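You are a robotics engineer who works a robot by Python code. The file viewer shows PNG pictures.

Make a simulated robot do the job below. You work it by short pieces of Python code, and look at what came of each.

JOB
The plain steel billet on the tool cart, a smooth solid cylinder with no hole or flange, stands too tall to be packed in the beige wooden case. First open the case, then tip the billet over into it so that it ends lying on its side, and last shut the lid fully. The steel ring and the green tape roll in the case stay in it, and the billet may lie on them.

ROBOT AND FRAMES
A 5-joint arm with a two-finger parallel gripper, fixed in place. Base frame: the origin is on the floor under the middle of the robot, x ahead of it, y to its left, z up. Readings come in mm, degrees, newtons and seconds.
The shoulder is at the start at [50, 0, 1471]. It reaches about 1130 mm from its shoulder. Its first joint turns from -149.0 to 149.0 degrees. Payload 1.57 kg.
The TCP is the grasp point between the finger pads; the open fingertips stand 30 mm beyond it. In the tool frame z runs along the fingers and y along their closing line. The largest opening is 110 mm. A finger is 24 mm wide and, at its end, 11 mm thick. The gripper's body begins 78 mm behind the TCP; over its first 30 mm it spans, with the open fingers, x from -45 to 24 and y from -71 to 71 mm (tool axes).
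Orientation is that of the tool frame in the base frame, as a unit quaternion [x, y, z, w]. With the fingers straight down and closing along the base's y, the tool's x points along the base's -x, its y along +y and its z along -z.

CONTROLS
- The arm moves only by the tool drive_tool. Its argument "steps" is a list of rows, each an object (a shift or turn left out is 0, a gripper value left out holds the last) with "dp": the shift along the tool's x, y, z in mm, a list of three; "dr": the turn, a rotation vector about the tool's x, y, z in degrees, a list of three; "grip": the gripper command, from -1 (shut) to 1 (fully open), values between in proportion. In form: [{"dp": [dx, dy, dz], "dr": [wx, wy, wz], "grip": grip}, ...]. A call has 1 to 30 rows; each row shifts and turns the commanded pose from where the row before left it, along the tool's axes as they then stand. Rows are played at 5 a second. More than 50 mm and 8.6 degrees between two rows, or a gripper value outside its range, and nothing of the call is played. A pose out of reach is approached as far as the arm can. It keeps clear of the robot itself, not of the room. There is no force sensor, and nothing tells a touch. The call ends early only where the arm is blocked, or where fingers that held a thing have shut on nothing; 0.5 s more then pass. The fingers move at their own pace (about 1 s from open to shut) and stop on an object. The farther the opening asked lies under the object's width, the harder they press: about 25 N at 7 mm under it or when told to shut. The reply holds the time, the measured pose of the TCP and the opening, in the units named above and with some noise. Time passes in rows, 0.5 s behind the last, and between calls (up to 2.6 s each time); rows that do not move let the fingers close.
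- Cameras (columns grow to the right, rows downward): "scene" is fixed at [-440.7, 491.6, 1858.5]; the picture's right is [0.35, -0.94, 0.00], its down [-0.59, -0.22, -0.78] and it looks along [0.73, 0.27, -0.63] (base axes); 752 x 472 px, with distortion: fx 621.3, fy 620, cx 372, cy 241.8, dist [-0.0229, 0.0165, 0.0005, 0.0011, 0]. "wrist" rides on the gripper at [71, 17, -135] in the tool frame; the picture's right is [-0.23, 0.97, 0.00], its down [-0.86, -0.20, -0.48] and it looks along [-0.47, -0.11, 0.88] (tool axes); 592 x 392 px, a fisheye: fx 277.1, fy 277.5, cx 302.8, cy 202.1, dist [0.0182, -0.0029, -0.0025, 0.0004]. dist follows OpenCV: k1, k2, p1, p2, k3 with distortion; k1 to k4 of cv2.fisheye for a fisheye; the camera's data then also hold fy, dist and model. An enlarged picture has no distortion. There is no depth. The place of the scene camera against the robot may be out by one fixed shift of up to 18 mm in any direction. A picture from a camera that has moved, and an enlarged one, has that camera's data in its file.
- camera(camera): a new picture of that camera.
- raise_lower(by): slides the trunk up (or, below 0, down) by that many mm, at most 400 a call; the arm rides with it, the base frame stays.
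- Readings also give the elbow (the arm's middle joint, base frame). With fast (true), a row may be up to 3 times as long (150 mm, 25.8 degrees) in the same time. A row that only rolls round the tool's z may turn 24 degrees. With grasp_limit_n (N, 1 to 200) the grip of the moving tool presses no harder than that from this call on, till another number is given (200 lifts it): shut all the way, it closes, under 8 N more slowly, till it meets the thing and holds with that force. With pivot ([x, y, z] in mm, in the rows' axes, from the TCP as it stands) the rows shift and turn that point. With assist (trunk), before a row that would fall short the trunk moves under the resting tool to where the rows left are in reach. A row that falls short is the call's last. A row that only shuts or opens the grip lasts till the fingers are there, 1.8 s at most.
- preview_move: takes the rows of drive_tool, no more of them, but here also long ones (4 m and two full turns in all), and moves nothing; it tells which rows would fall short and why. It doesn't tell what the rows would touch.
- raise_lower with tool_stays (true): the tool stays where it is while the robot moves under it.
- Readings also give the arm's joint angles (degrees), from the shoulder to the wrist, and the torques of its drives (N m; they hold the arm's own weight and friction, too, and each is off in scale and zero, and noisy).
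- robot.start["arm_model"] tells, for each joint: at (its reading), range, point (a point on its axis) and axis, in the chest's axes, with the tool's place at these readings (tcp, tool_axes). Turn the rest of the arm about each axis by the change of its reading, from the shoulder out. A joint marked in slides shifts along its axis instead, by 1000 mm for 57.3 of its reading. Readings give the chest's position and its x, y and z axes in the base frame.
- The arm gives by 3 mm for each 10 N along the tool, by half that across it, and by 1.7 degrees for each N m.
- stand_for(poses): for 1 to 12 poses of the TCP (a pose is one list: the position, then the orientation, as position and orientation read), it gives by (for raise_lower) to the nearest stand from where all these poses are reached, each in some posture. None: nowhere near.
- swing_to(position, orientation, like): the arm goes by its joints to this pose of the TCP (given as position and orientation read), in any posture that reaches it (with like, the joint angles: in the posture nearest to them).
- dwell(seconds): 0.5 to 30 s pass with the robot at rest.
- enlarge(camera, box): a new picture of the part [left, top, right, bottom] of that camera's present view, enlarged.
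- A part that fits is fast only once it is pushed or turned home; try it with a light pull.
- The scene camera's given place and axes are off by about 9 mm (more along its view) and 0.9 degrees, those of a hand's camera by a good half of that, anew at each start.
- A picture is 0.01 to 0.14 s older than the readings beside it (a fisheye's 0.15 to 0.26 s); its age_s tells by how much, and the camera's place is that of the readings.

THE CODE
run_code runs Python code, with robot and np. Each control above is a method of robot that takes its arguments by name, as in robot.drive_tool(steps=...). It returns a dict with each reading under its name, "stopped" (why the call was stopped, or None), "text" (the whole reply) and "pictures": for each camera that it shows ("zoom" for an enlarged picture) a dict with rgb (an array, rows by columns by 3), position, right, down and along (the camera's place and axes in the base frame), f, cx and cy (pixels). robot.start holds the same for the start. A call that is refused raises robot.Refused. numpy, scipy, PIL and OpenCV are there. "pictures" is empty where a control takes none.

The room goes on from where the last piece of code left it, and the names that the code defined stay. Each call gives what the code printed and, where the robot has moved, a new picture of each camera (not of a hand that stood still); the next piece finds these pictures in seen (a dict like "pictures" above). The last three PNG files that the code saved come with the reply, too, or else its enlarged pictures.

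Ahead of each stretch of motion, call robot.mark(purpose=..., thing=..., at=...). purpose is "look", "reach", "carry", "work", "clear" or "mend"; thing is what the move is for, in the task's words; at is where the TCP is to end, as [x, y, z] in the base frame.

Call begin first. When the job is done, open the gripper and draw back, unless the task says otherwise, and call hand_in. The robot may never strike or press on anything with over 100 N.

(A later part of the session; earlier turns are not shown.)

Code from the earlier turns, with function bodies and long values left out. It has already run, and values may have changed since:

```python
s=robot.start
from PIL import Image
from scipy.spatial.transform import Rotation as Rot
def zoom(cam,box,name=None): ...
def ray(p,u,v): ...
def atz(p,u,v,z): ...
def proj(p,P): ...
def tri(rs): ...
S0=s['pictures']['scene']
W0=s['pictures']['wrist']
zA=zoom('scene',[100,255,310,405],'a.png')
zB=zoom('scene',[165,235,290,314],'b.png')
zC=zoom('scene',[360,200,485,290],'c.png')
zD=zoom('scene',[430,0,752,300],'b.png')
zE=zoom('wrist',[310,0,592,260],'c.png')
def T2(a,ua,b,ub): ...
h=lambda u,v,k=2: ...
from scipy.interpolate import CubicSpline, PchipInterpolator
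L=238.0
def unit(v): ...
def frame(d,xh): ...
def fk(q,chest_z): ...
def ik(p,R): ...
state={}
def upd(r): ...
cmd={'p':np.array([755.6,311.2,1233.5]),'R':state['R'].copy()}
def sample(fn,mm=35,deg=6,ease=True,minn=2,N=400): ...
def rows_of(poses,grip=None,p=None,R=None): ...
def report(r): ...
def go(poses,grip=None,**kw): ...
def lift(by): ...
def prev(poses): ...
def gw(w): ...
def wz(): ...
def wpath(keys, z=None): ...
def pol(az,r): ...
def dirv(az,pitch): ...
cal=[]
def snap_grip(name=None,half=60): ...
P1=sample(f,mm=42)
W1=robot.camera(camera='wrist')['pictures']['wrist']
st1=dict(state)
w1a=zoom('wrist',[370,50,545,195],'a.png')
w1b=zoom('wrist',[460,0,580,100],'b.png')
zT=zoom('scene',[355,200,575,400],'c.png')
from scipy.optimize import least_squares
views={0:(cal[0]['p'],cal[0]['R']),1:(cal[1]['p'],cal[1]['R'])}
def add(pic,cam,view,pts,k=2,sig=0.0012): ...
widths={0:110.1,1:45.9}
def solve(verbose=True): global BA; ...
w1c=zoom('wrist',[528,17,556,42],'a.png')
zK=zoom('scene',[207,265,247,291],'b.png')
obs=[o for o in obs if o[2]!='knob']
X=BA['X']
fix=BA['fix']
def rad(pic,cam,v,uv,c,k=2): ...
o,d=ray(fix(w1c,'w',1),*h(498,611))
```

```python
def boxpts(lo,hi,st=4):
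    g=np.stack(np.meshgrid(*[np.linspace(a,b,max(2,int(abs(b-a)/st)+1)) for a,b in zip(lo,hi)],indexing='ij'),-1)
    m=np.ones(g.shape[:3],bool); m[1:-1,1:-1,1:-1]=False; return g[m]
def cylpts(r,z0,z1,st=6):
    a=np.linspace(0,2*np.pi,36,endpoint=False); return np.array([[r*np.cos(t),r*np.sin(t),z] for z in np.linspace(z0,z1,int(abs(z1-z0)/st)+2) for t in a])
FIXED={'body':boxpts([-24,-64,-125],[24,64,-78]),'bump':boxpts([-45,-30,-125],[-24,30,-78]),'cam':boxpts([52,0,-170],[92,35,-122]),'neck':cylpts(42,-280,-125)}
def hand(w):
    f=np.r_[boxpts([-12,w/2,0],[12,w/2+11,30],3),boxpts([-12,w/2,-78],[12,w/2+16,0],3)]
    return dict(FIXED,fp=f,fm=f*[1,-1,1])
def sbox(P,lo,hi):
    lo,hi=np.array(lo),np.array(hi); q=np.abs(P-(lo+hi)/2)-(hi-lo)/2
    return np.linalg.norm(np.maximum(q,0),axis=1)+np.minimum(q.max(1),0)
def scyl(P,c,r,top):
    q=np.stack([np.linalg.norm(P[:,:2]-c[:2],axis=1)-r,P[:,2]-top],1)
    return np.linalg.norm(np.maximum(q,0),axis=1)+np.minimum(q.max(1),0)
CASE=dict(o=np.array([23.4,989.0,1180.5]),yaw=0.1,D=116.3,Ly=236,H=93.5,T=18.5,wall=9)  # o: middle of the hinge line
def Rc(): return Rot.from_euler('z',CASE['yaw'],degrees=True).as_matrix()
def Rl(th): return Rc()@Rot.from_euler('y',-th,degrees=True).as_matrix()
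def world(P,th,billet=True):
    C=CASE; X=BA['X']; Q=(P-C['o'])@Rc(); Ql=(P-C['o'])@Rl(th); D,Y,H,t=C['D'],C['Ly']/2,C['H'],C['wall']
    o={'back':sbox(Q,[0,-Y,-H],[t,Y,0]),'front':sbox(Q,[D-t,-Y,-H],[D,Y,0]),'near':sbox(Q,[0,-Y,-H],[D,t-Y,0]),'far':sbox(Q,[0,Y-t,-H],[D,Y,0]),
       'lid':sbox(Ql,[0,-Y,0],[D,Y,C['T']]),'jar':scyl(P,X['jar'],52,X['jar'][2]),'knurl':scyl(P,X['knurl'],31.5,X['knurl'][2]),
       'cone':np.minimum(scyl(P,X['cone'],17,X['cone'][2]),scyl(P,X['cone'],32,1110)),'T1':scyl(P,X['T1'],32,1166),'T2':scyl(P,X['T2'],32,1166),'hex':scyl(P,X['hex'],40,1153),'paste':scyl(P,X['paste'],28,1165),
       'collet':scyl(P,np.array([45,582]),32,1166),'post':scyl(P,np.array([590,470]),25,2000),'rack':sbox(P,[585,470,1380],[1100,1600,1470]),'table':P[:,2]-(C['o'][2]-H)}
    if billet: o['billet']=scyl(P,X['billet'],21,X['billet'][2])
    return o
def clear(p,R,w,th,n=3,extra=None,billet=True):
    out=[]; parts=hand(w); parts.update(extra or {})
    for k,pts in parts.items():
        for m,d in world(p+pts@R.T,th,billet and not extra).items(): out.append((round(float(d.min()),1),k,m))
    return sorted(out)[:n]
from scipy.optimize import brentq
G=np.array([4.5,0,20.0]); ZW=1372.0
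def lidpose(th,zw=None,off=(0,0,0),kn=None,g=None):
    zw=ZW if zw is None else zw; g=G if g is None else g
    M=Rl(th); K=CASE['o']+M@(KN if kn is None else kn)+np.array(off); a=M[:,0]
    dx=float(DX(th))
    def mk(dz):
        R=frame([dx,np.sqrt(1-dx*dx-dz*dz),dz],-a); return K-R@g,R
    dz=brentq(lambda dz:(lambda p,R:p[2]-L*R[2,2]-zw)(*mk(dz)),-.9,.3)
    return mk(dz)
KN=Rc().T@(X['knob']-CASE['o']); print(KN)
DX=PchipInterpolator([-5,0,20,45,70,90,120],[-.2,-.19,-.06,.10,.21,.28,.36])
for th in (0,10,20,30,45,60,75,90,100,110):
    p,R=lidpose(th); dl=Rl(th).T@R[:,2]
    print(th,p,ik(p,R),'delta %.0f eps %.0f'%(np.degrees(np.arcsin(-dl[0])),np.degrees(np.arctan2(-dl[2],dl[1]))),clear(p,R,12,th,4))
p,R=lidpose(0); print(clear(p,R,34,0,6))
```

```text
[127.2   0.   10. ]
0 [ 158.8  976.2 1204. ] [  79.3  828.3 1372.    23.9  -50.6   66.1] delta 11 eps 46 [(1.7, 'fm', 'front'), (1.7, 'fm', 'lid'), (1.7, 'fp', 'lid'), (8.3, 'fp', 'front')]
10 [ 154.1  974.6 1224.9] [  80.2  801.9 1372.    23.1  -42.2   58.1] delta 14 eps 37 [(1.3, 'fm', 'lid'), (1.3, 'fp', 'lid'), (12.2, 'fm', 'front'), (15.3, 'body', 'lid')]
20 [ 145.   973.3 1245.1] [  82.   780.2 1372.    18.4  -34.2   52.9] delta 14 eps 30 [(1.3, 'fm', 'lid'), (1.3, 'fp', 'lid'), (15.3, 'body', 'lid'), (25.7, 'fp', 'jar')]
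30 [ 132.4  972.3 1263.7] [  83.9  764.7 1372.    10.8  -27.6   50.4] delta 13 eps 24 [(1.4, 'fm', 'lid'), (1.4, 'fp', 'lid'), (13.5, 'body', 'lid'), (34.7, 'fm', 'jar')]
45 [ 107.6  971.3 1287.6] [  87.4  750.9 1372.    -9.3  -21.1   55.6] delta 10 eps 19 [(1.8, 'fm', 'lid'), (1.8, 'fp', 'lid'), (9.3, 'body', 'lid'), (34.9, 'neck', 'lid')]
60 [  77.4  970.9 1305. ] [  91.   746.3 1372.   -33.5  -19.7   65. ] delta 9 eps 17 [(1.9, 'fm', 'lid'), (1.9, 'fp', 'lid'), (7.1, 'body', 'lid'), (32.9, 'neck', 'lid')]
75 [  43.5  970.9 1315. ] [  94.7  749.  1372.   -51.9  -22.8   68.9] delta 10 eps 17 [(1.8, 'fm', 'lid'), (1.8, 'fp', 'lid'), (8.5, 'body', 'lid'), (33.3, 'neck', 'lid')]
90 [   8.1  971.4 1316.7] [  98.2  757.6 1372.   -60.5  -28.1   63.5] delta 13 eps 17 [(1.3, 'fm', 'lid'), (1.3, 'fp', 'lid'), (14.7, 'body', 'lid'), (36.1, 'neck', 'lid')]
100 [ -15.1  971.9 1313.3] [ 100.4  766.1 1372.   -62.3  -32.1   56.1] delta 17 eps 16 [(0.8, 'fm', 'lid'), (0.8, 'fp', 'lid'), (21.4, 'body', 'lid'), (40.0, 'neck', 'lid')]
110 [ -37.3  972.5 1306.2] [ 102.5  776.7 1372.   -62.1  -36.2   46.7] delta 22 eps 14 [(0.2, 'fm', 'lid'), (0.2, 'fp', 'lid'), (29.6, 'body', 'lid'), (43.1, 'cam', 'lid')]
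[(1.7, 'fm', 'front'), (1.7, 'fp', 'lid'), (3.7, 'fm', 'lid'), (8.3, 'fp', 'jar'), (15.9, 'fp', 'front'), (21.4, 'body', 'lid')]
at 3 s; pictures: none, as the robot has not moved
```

```python
G=np.array([6.0,0,20.0])
pp,Rp=lidpose(0,off=(7,-26,22)); wp=pp-L*Rp[:,2]; print(pp,ik(pp,Rp))
f=wpath([(pol(52,565),frame(dirv(135,52),[-1,0,0])),(pol(70,680),frame(dirv(118,50),[-1,0,0])),(wp[:2],Rp)])
P2=sample(f,mm=44)
cl=[clear(p,R,46,0,1)[0] for p,R in P2]; print(len(P2),min(cl),[ik(*P)[1].round() for P in P2]); t=prev(P2); print(t)
if min(cl)[0]>35 and t.startswith('every'):
    robot.mark(purpose='reach',thing='knob of the case lid',at=[float(x) for x in lidpose(0)[0]])
    go(P2,grip=gw(34))
    snap_grip('g2.png',70); views[2]=(state['p'].copy(),state['R'].copy()); widths[2]=state['r']['width']
    W2=robot.camera(camera='wrist')['pictures']['wrist']
    Image.fromarray(W2['rgb']).resize((592*3,392*3),Image.LANCZOS).save('w2.png')
```

```text
[ 167.3  948.9 1224.2] [  78.1  785.  1372.    28.9  -45.2   60.6]
16 (57.8, 'fm', 'jar') [np.float64(554.0), np.float64(552.0), np.float64(552.0), np.float64(556.0), np.float64(563.0), np.float64(575.0), np.float64(592.0), np.float64(613.0), np.float64(637.0), np.float64(661.0), np.float64(686.0), np.float64(710.0), np.float64(734.0), np.float64(759.0), np.float64(776.0), np.float64(785.0)]
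every row is in reach
stopped None | t 7.0 pos [ 165.5  947.8 1322.8] w 34.3 q [-78.1, 0.0, 0.0, 15.1, 28.7, -45.4, 60.8] tq [0.22, -0.11, 0.12, -0.06, 0.41, 0.5, -0.01] cz 1472.2
  off cmd [-1.8 -1.1 -0.9] [-0.29, -0.2, 0.14]
at 7 s; pictures: scene, wrist, g2.png, w2.png
```

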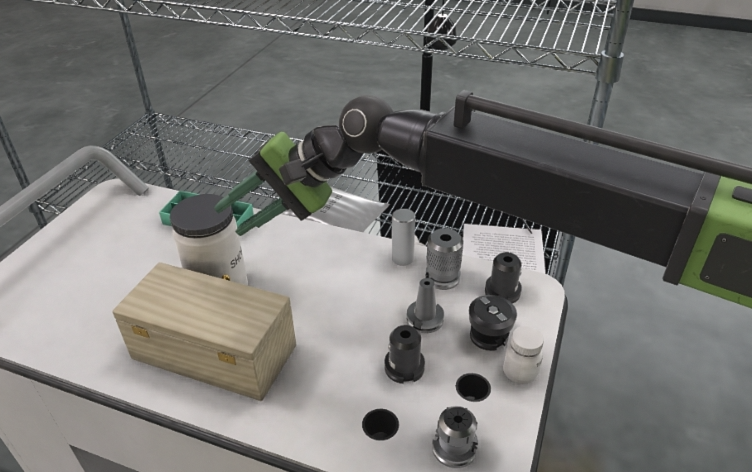

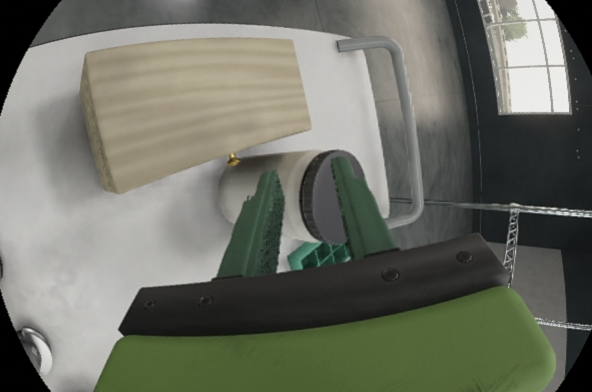

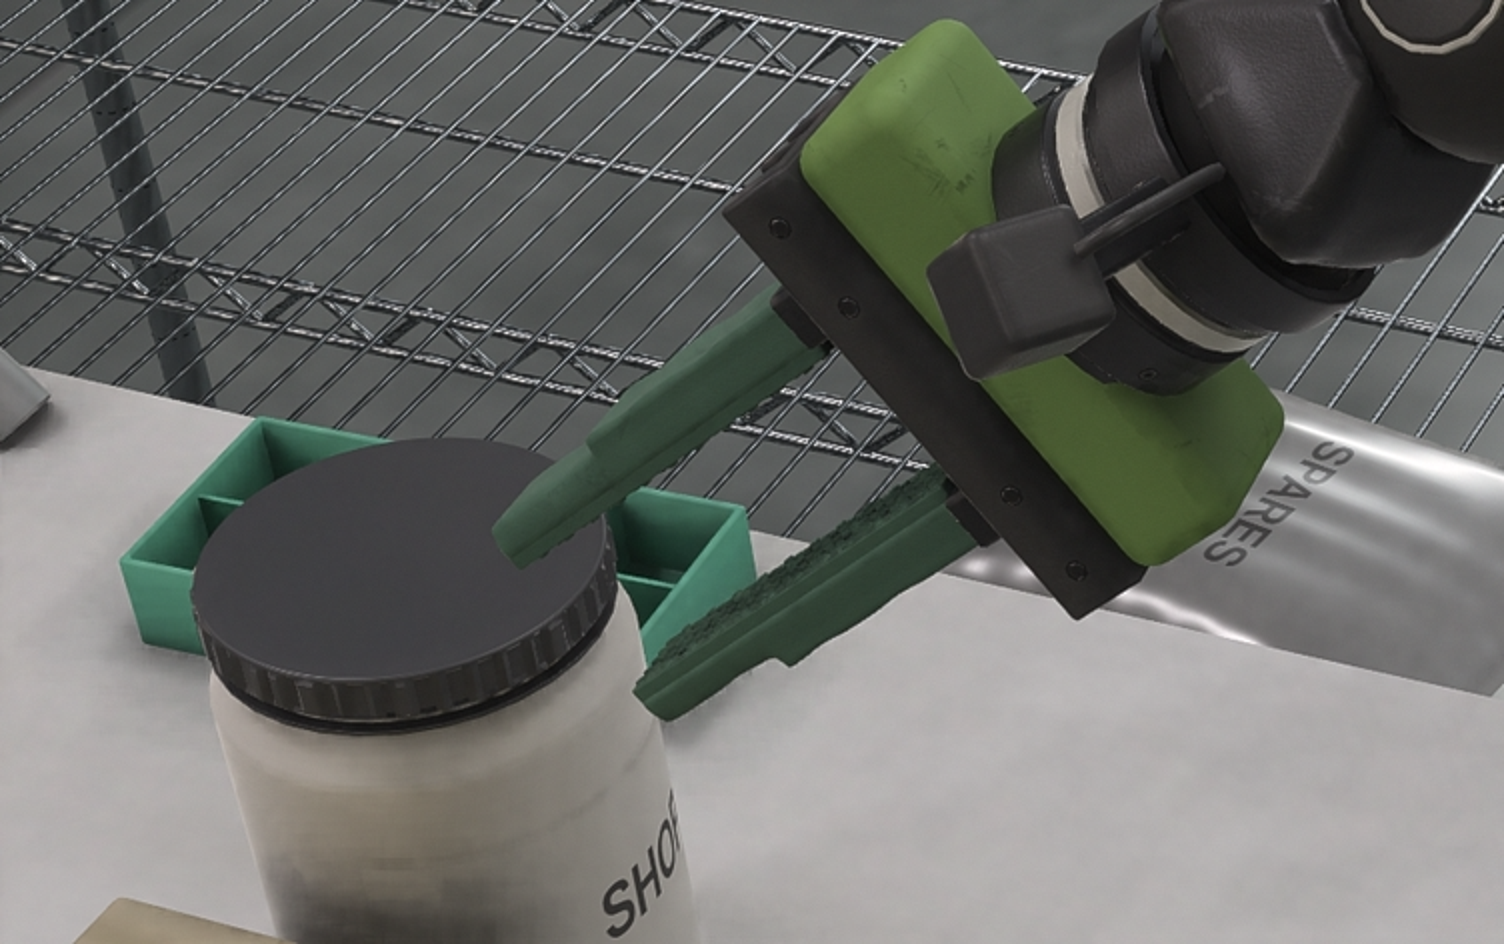

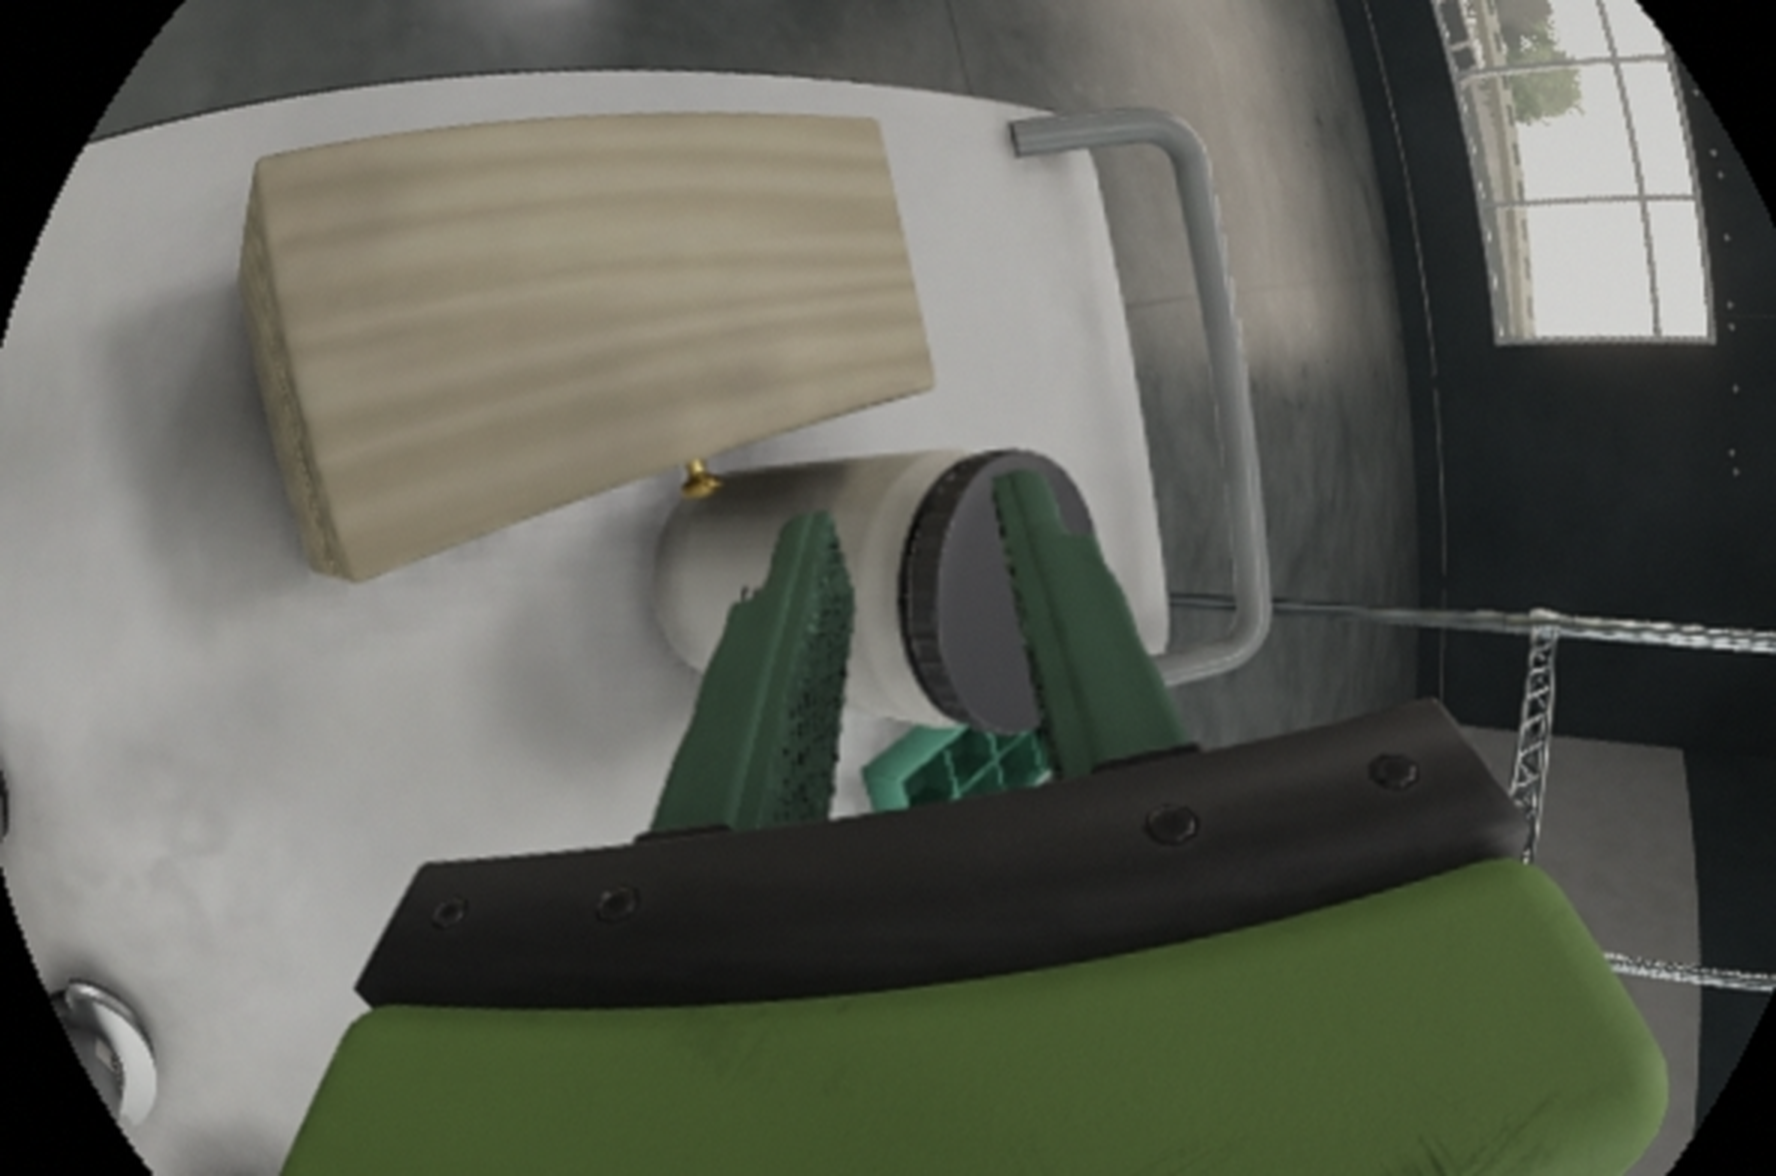

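```python
S2=seen['scene']
w2a=zoom('wrist',[70,25,325,205],'a.png')
w2b=zoom('wrist',[215,120,365,210],'b.png')
w2c=zoom('wrist',[130,230,490,330],'c.png')
```

```text
at 7 s; pictures: a.png, b.png, c.png
```

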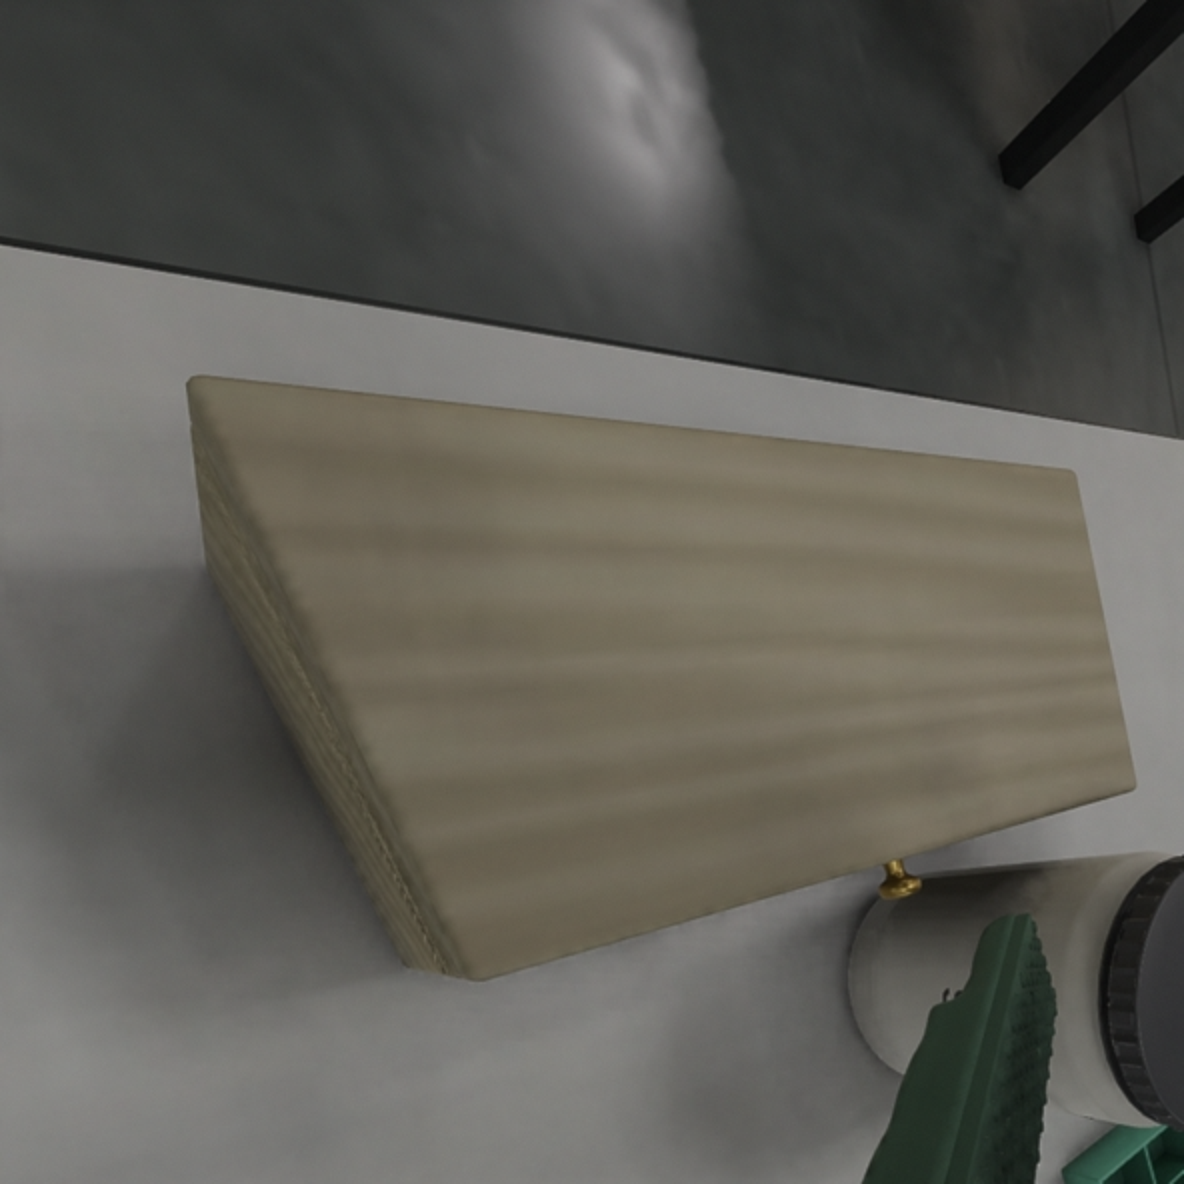

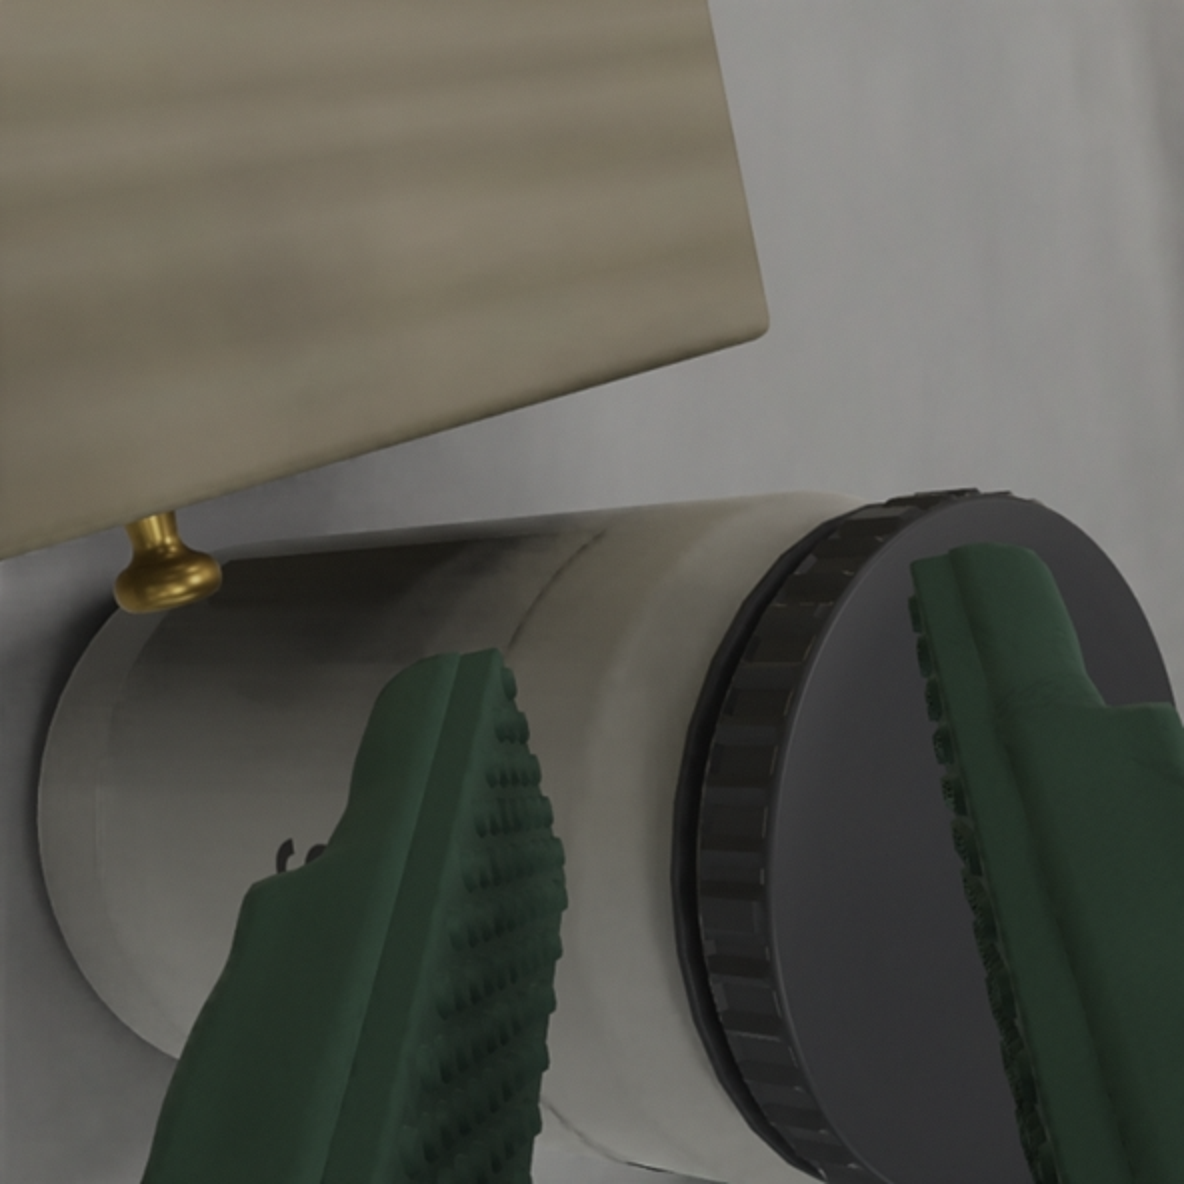

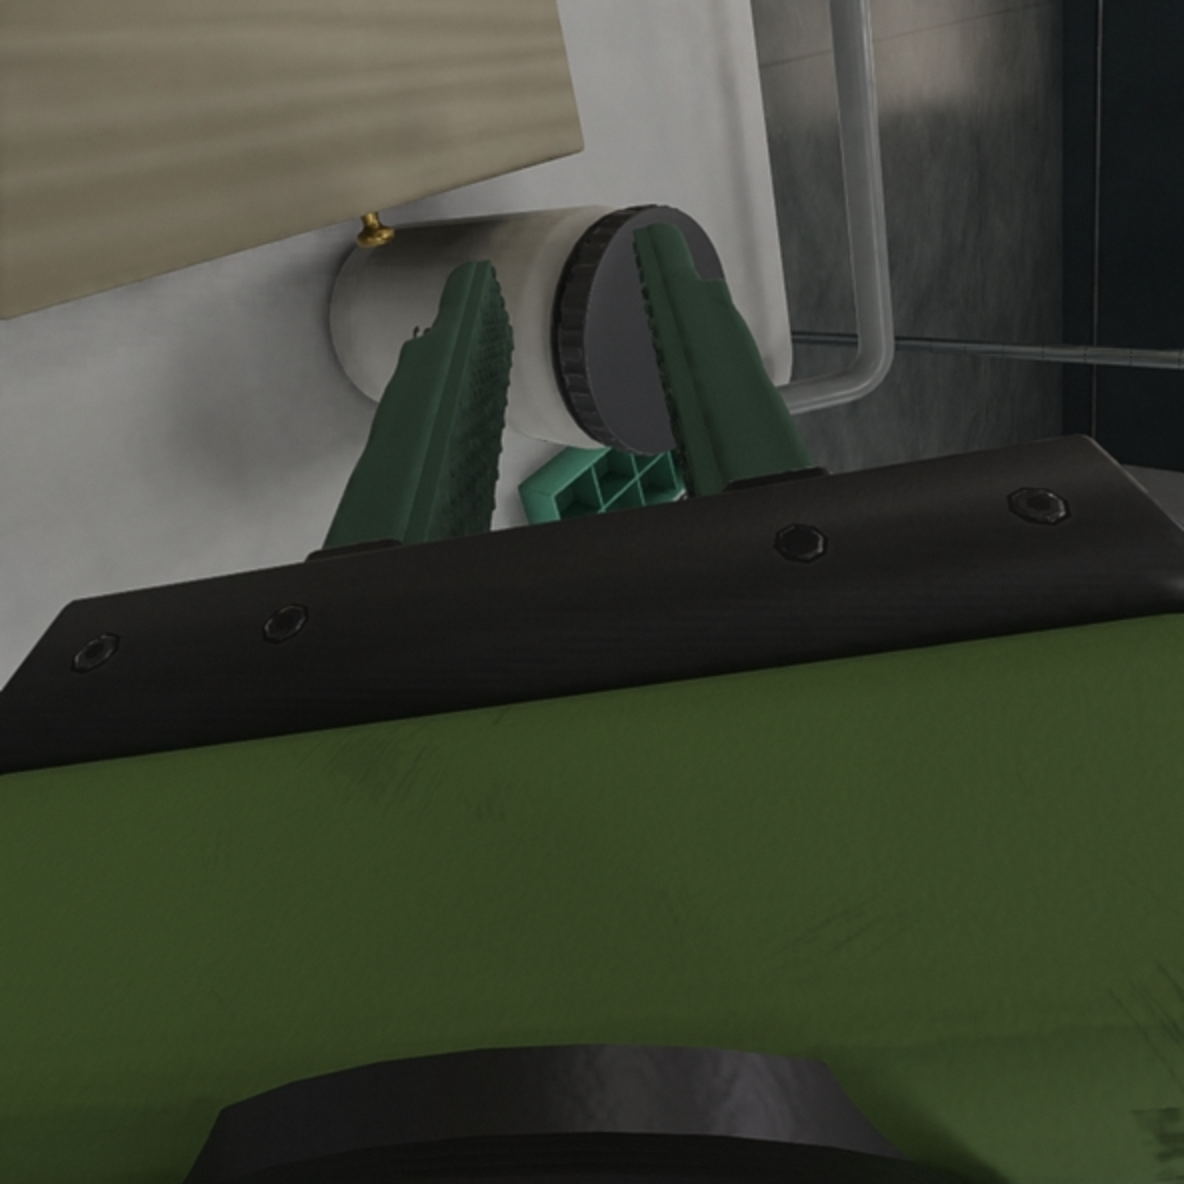

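```python
add(cal[2]['pic'],'s',2,{'#1':(780,228),'#2':(849,307),'#3':(1011,496),'#4':(1076,570)},sig=.0005)
add(cal[2]['pic'],'s',2,{'#p':(521,568),'#m':(640,697)},sig=.0012)
add(w2c,'w',2,{'#1':(1039,506),'#2':(801,543),'#3':(285,623),'#4':(95,652)},sig=.003)
add(w2b,'w',2,{'#p':(912,562),'#m':(498,649)},sig=.002)
add(w2b,'w',2,{'knob':(168,582)},sig=.001)
add(w2a,'w',2,{'t_hn':(190,373),'t_fn':(480,983),'t_hf':(1076,470),'t_ff':(1139,790),'b_hn':(207,567),'b_fn':(406,967)},sig=.003)
solve(); X=BA['X']; fix=BA['fix']
pa=fix(w2a,'w',2)
for uv in [(600,946),(800,887),(1050,814),(400,398),(900,452),(1090,543),(1125,722)]: print(uv,atz(pa,*h(*uv),X['t_fn'][2]-1))
# underside of the arm
Sf=fix(S2,'s'); az=np.radians(78.1); nrm=np.array([-np.sin(az),np.cos(az),0])
for uv,hw in [((422,185),35),((664,264),35),((664,280),50),((751,305),50)]:
    o,d=ray(Sf,*uv); t=(hw-(o-[50,0,0])@nrm)/(d@nrm); print('arm',o+t*d)
rr=robot.camera(camera='wrist'); print(rr['text'])
```

```text
scene [-2.8, 19.82, 3.31, 0.47, 0.9, 0.3] wrist [2.71, -1.04, 1.2, 0.42, -0.83, -0.52] g [ 21.1  46.1  25.4 -87.1   9.    1.1  30. ]
0 [-0.08, -0.09, -0.16, 0.02, -0.03, 0.0]
1 [0.2, 0.03, -0.04, 0.01, -0.1, -0.08]
2 [-0.11, 0.03, 0.19, -0.12, 0.04, 0.08]
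T1 [ 374.5  581.3 1163.3] [1.3 0.9 1.3]
T2 [ 155.5  692.5 1162.4] [1.4 1.1 1.4]
b_fn [ 139.8  872.5 1084.7] [1.6 1.4 1.9]
b_hn [  23.1  873.6 1083.8] [1.7 1.5 2. ]
billet [ 400.4  776.5 1189.8] [1.4 1.2 1.4]
cone [ 265.4  692.1 1169.7] [1.3 1.  1.3]
hex [ 265.   581.9 1148.6] [1.3 1.  1.3]
jar [ 211.  1061.1 1260.5] [1.7 2.7 1.8]
k1 [ 278.4  597.8 1150.1] [1.3 1.  1.3]
k2 [ 251.7  565.7 1150. ] [1.3 1.  1.3]
knob [ 150.8  992.4 1187.2] [1.4 1.3 1.5]
knurl [ 375.2  691.6 1179.7] [1.3 1.1 1.3]
paste [ 210.7  520.3 1162.6] [1.5 1.  1.6]
rod [1167.6  816.1 1037.4] [7.2 3.6 5. ]
s_fn [ 139.5  873.5 1177.3] [1.6 1.5 1.7]
s_hn [  23.4  874.5 1176.8] [1.6 1.5 1.8]
sh1 [918.7 762.3 790.5] [4.3 2.3 4.4]
sh2 [960.1 556.1 793.2] [4.6 1.9 4.5]
t_ff [ 140.8 1110.9 1195.7] [1.7 2.2 1.9]
t_fn [ 140.5  873.5 1195. ] [1.4 1.2 1.5]
t_hf [  22.5 1112.  1195.4] [1.6 2.1 1.9]
t_hn [  22.2  873.4 1196. ] [1.4 1.3 1.6]
tip [931.7 578.6 798.1] [4.3 1.9 4.3]
big [('s', 1, '#m', np.float64(2.0)), ('w', 1, '#1', np.float64(10.1)), ('w', 1, '#2', np.float64(10.8)), ('w', 1, '#3', np.float64(9.5)), ('w', 1, '#4', np.float64(8.3)), ('w', 1, '#p', np.float64(4.0)), ('w', 1, '#m', np.float64(2.9)), ('w', 0, '#m', np.float64(2.4)), ('w', 2, '#1', np.float64(4.1)), ('w', 2, '#2', np.float64(3.9)), ('w', 2, '#3', np.float64(2.6)), ('w', 2, '#4', np.float64(2.3)), ('w', 2, '#p', np.float64(2.0)), ('w', 2, '#m', np.float64(2.0))]
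(600, 946) [ 140.8  900.  1194. ]
(800, 887) [ 140.9  955.5 1194. ]
(1050, 814) [ 141.3 1060.6 1194. ]
(400, 398) [  21.1  905.4 1194. ]
(900, 452) [  21.7 1033.1 1194. ]
(1090, 543) [  47.  1113.9 1194. ]
(1125, 722) [ 114.3 1113.7 1194. ]
arm [ 157.1  677.7 1434.7]
arm [  99.2  403.3 1437.8]
arm [  83.4  401.1 1430.2]
arm [  67.3  324.8 1436. ]
taken
at 7 s; pictures: none, as the robot has not moved
```

```python
def camR(p): return np.stack([p['right'],p['down'],p['along']],1)
for v,p in [(0,W0),(0,zE),(1,W1),(1,w1c),(2,W2),(2,w2a),(2,w2c)]:
    P,R=views[v]; print(v,np.round(R.T@(p['position']-P),2).tolist(),np.round(Rot.from_matrix(R.T@camR(p)).as_rotvec(degrees=True),2).tolist())
for (P,R),p in [(P1[-1],W1),(P2[-1],W2)]: print('cmd',np.round(R.T@(p['position']-P),2).tolist(),np.round(Rot.from_matrix(R.T@camR(p)).as_rotvec(degrees=True),2).tolist())
for st,p in [({'r':s},W0),(st1,W1),(state,W2)]:
    P,R=fk(st['r']['joint angles'],1471.5); print('fk',P,np.round(R.T@(p['position']-P),2).tolist(),np.round(Rot.from_matrix(R.T@camR(p)).as_rotvec(degrees=True),2).tolist())
```

```text
0 [72.3, 16.1, -134.9] [-20.25, -25.8, 100.66]
0 [72.3, 16.1, -134.9] [-20.25, -25.8, 100.66]
1 [71.9, 15.35, -134.55] [-20.14, -25.54, 100.75]
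1 [71.9, 15.35, -134.55] [-20.14, -25.54, 100.75]
2 [70.43, 15.7, -137.76] [-20.46, -25.6, 100.9]
2 [70.43, 15.7, -137.76] [-20.46, -25.6, 100.9]
2 [70.43, 15.7, -137.76] [-20.46, -25.6, 100.9]
cmd [74.72, 17.04, -133.43] [-20.29, -25.83, 100.68]
cmd [72.36, 14.88, -137.58] [-20.27, -25.85, 100.63]
fk [ 755.8  311.3 1233.6] [72.47, 15.63, -134.89] [-20.26, -25.8, 100.66]
fk [ 392.9  399.1 1269.3] [72.11, 16.09, -135.33] [-20.34, -25.6, 100.74]
fk [ 166.4  946.9 1323. ] [71.19, 16.08, -136.72] [-20.44, -25.64, 100.73]
at 7 s; pictures: none, as the robot has not moved
```

```python
CP=np.array([71.9,15.8,-135.5]); CR=Rot.from_rotvec([-20.29,-25.7,100.73],degrees=True).as_matrix()
def toolpose(pic):
    R=Rot.from_matrix(camR(pic)).as_matrix()@CR.T; return pic['position']-R@CP,R
for v,p in [(0,W0),(1,W1),(2,W2)]: views[v]=toolpose(p)
solve(); X=BA['X']; fix=BA['fix']
def setcase():
    global KN
    X=BA['X']; hm=(X['t_hn']+X['t_hf'])/2; fm=(X['t_fn']+X['t_ff'])/2; ax=(X['t_hf']+X['t_ff']-X['t_hn']-X['t_fn'])/2
    zs=(X['s_fn'][2]+X['s_hn'][2])/2
    CASE.update(o=np.r_[hm[:2],zs],yaw=float(np.degrees(np.arctan2(-ax[0],ax[1]))),D=float(np.linalg.norm(fm-hm)),Ly=float(np.linalg.norm(ax)),H=zs-(X['b_fn'][2]+X['b_hn'][2])/2,T=hm[2]-zs)
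    KN=Rc().T@(X['knob']-CASE['o']); print(CASE,KN)
setcase()
ZW=1369.0; by=ZW-wz()
c=clear(cmd['p']+[0,0,by],cmd['R'],34,0); print(by,c)
if c[0][0]>6:
    lift(by)
    W3=robot.camera(camera='wrist')['pictures']['wrist']; views[3]=toolpose(W3); widths[3]=state['r']['width']; print(views[3][0])
    snap_grip('g3.png',70)
    w3b=zoom('wrist',[235,90,365,200],'b.png')
```

```text
scene [-1.2, 17.85, -0.3, 0.74, 0.8, 0.23] wrist [1.9, -1.42, 0.37, 0.31, -0.85, -0.58] g [ 22.1  45.8  25.2 -86.8   9.6   1.   29.9]
0 [-0.14, -0.2, -0.2, 0.08, -0.02, -0.01]
1 [0.31, 0.21, 0.16, -0.03, -0.06, -0.04]
2 [-0.16, -0.04, 0.04, -0.07, 0.01, 0.05]
T1 [ 375.5  581.9 1163.5] [1.3 0.9 1.3]
T2 [ 156.4  692.5 1163.4] [1.4 1.1 1.4]
b_fn [ 140.9  872.3 1086.5] [1.6 1.3 1.8]
b_hn [  24.6  873.4 1085.6] [1.6 1.4 1.9]
billet [ 401.2  776.1 1191.1] [1.4 1.2 1.4]
cone [ 266.3  692.2 1170.5] [1.3 1.  1.3]
hex [ 265.8  582.4 1148.8] [1.3 1.  1.3]
jar [ 212.1 1059.4 1262.4] [1.7 2.7 1.8]
k1 [ 279.2  598.3 1150.4] [1.3 1.  1.3]
k2 [ 252.4  566.3 1150.1] [1.3 1.  1.3]
knob [ 151.8  991.2 1189.2] [1.4 1.3 1.4]
knurl [ 376.1  691.7 1180.6] [1.3 1.  1.3]
paste [ 211.3  520.9 1162.5] [1.5 1.  1.5]
rod [1166.4  815.4 1040.6] [7.1 3.5 4.9]
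s_fn [ 140.6  872.9 1178.9] [1.6 1.5 1.6]
s_hn [  24.7  873.8 1178.5] [1.6 1.5 1.8]
sh1 [919.  763.3 793.2] [4.2 2.2 4.3]
sh2 [961.  557.6 794.3] [4.6 1.9 4.5]
t_ff [ 142.  1109.2 1198. ] [1.7 2.2 1.9]
t_fn [ 141.6  873.  1196.5] [1.4 1.2 1.5]
t_hf [  24.2 1110.3 1197.7] [1.6 2.1 1.8]
t_hn [  23.7  872.8 1197.4] [1.4 1.3 1.6]
tip [932.5 580.  799.3] [4.2 1.8 4.3]
big []
{'o': array([  23.9,  991.6, 1178.7]), 'yaw': -0.12323894629211692, 'D': 117.86278316349063, 'Ly': 236.84556436848314, 'H': np.float64(92.65889028562742), 'T': np.float64(18.858191530033764), 'wall': 9} [127.9  -0.1  10.5]
-102.5 [(8.1, 'fm', 'lid'), (8.9, 'fm', 'front'), (21.2, 'fp', 'lid')]
stopped None | t 8.7 pos [ 167.1  946.9 1220.6] w 34.3 q [-78.0, 0.0, 0.0, 15.1, 29.1, -45.2, 60.5] tq [0.24, -0.09, 0.13, -0.16, 0.44, 0.59, -0.01] cz 1368.8
  off cmd [-0.2 -2.  -0.6] [0.15, -0.02, 0.05]
[ 165.7  946.5 1222.1]
at 9 s; pictures: scene, wrist, g3.png, b.png
```

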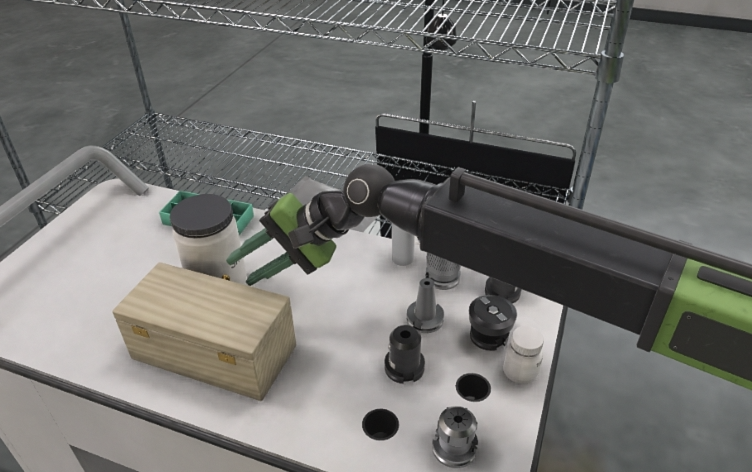

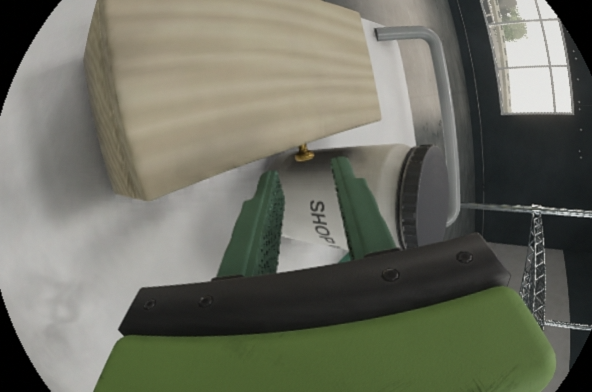

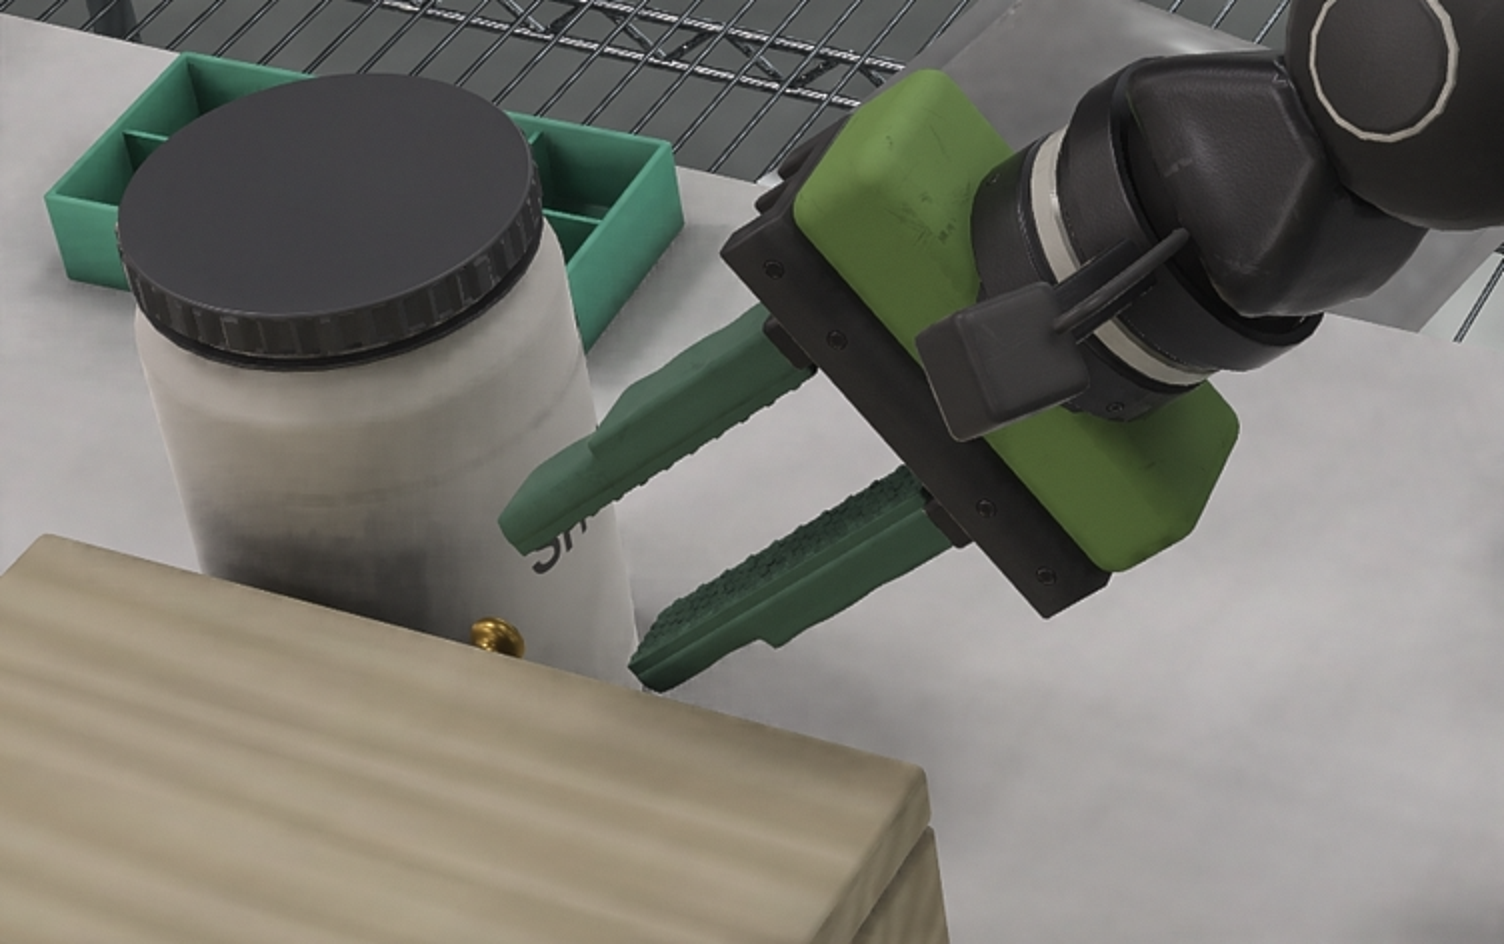

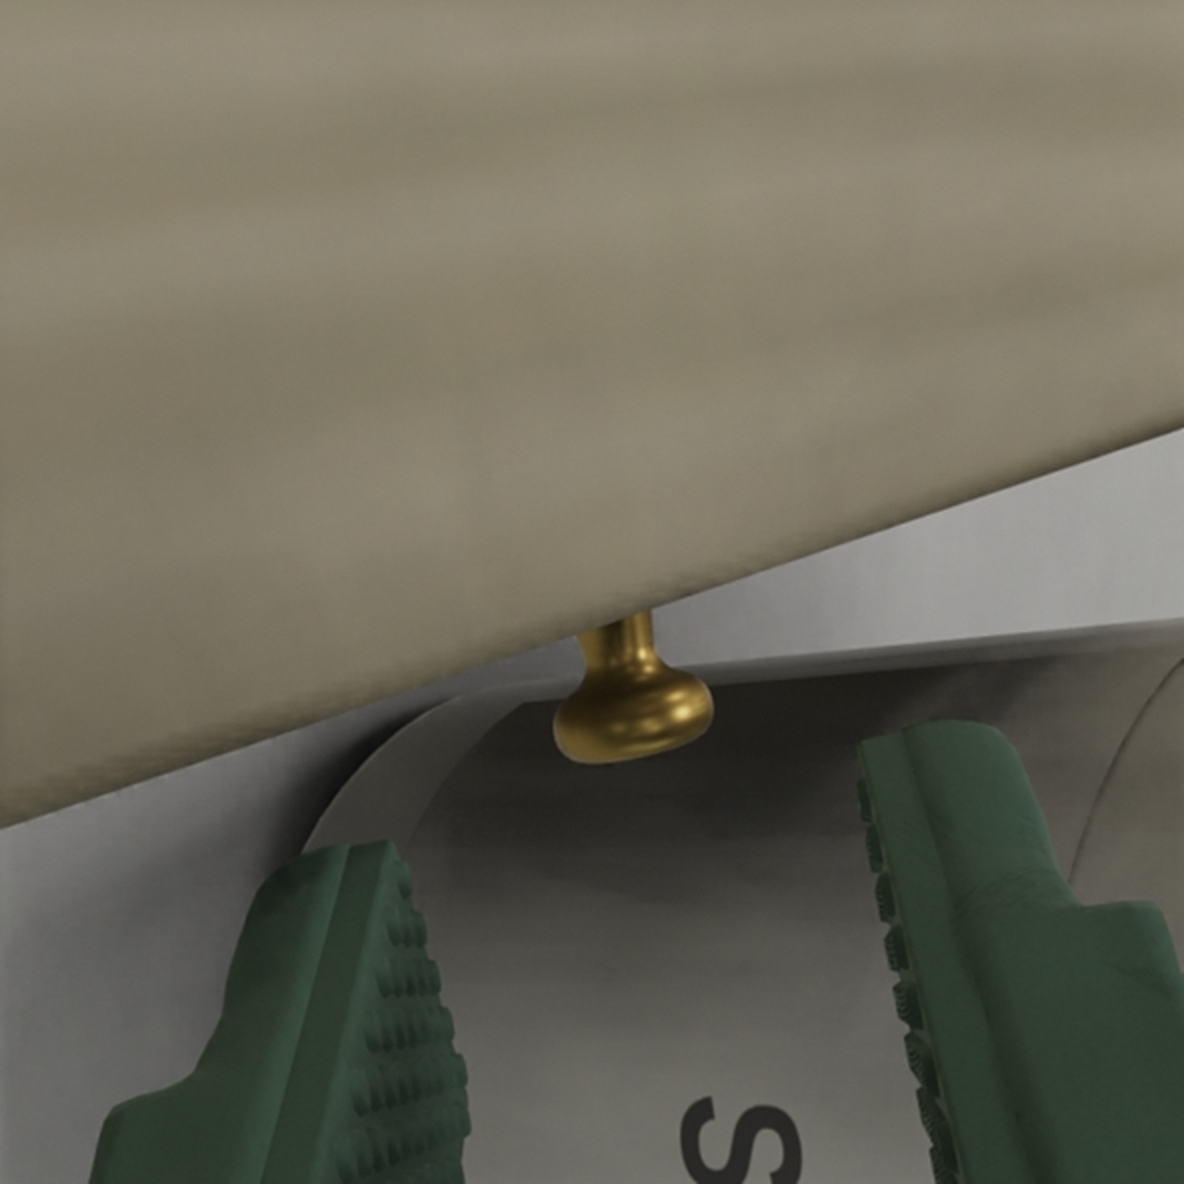

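```python
add(cal[3]['pic'],'s',3,{'#1':(773,269),'#2':(837,340),'#3':(986,508),'#4':(1046,576)},sig=.0005)
add(cal[3]['pic'],'s',3,{'#p':(525,556),'#m':(629,668)},sig=.001)
add(w3b,'w',3,{'#p':(860,742),'#m':(390,840)},sig=.002)
add(w3b,'w',3,{'knob':(634,717)},sig=.001)
solve(False); X=BA['X']; fix=BA['fix']; setcase()
def vpose(v):
    e=BA['x'][19+6*sorted(views).index(v):][:6]; return views[v][0]+e[:3],Rot.from_rotvec(e[3:],degrees=True).as_matrix()@views[v][1]
pa,Ra=vpose(3); print(pa,X['knob'],'knob in tool',Ra.T@(X['knob']-pa))
cmd['p']=pa.copy(); ZW=wz(); print(ZW)
G=np.array([4.5,0,19.0])
DX=PchipInterpolator([-5,0,20,45,70,90,120],[-.19,-.17,-.03,.10,.21,.31,.52])
pg,Rg=lidpose(0)
P3=sample(wpath([((pg-L*Rg[:,2])[:2],Rg)]),mm=14)
print([clear(p,R,28,0,2) for p,R in P3[-3:]],[R.T@(X['knob']-p) for p,R in P3])
t=prev(P3);print(t)
if t.startswith('every') and np.linalg.norm(X['knob']-[151.8,991.2,1189.2])<3:
    robot.mark(purpose='reach',thing='knob of the case lid',at=[float(x) for x in pg])
    go(P3+[P3[-1]],grip=[gw(26)]*len(P3)+[-1],grasp_limit_n=6)
    W4=robot.camera(camera='wrist')['pictures']['wrist']; print(toolpose(W4)[0])
    snap_grip('g4.png',70)
    w4b=zoom('wrist',[235,110,365,220],'b.png')
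```

```text
{'o': array([  22.8,  991.9, 1177.3]), 'yaw': -0.08961511339623443, 'D': 118.14934732944084, 'Ly': 237.68579746635518, 'H': np.float64(92.7426623828992), 'T': np.float64(18.794706159982525), 'wall': 9} [128.1  -0.2   9.8]
[ 166.7  946.7 1222.7] [ 150.8  991.5 1187.1] knob in tool [ 4.7  0.4 59.2]
1370.5358897884971
[[(2.6, 'fm', 'front'), (2.6, 'fp', 'lid')], [(1.3, 'fm', 'front'), (1.3, 'fp', 'lid')], [(0.6, 'fm', 'front'), (0.6, 'fp', 'lid')]] [array([ 4.8,  1.1, 55.7]), array([ 4.9,  1.5, 48.7]), array([ 4.9,  1.6, 38.5]), array([ 4.8,  1.1, 28.6]), array([ 4.6,  0.4, 22.2]), array([ 4.5,  0. , 19. ])]
every row is in reach
stopped None | t 11.5 pos [ 157.9  981.1 1198.8] w 13.7 q [-79.7, 0.0, 0.0, 17.9, 21.7, -50.3, 68.1] tq [0.88, -0.05, 0.1, -0.76, -0.02, 0.21, 0.0] cz 1368.9
  off cmd [-0.6  1.9 -1.3] [0.04, -0.07, -0.28]
[ 158.8  980.4 1199.5]
at 12 s; pictures: scene, wrist, g4.png, b.png
```

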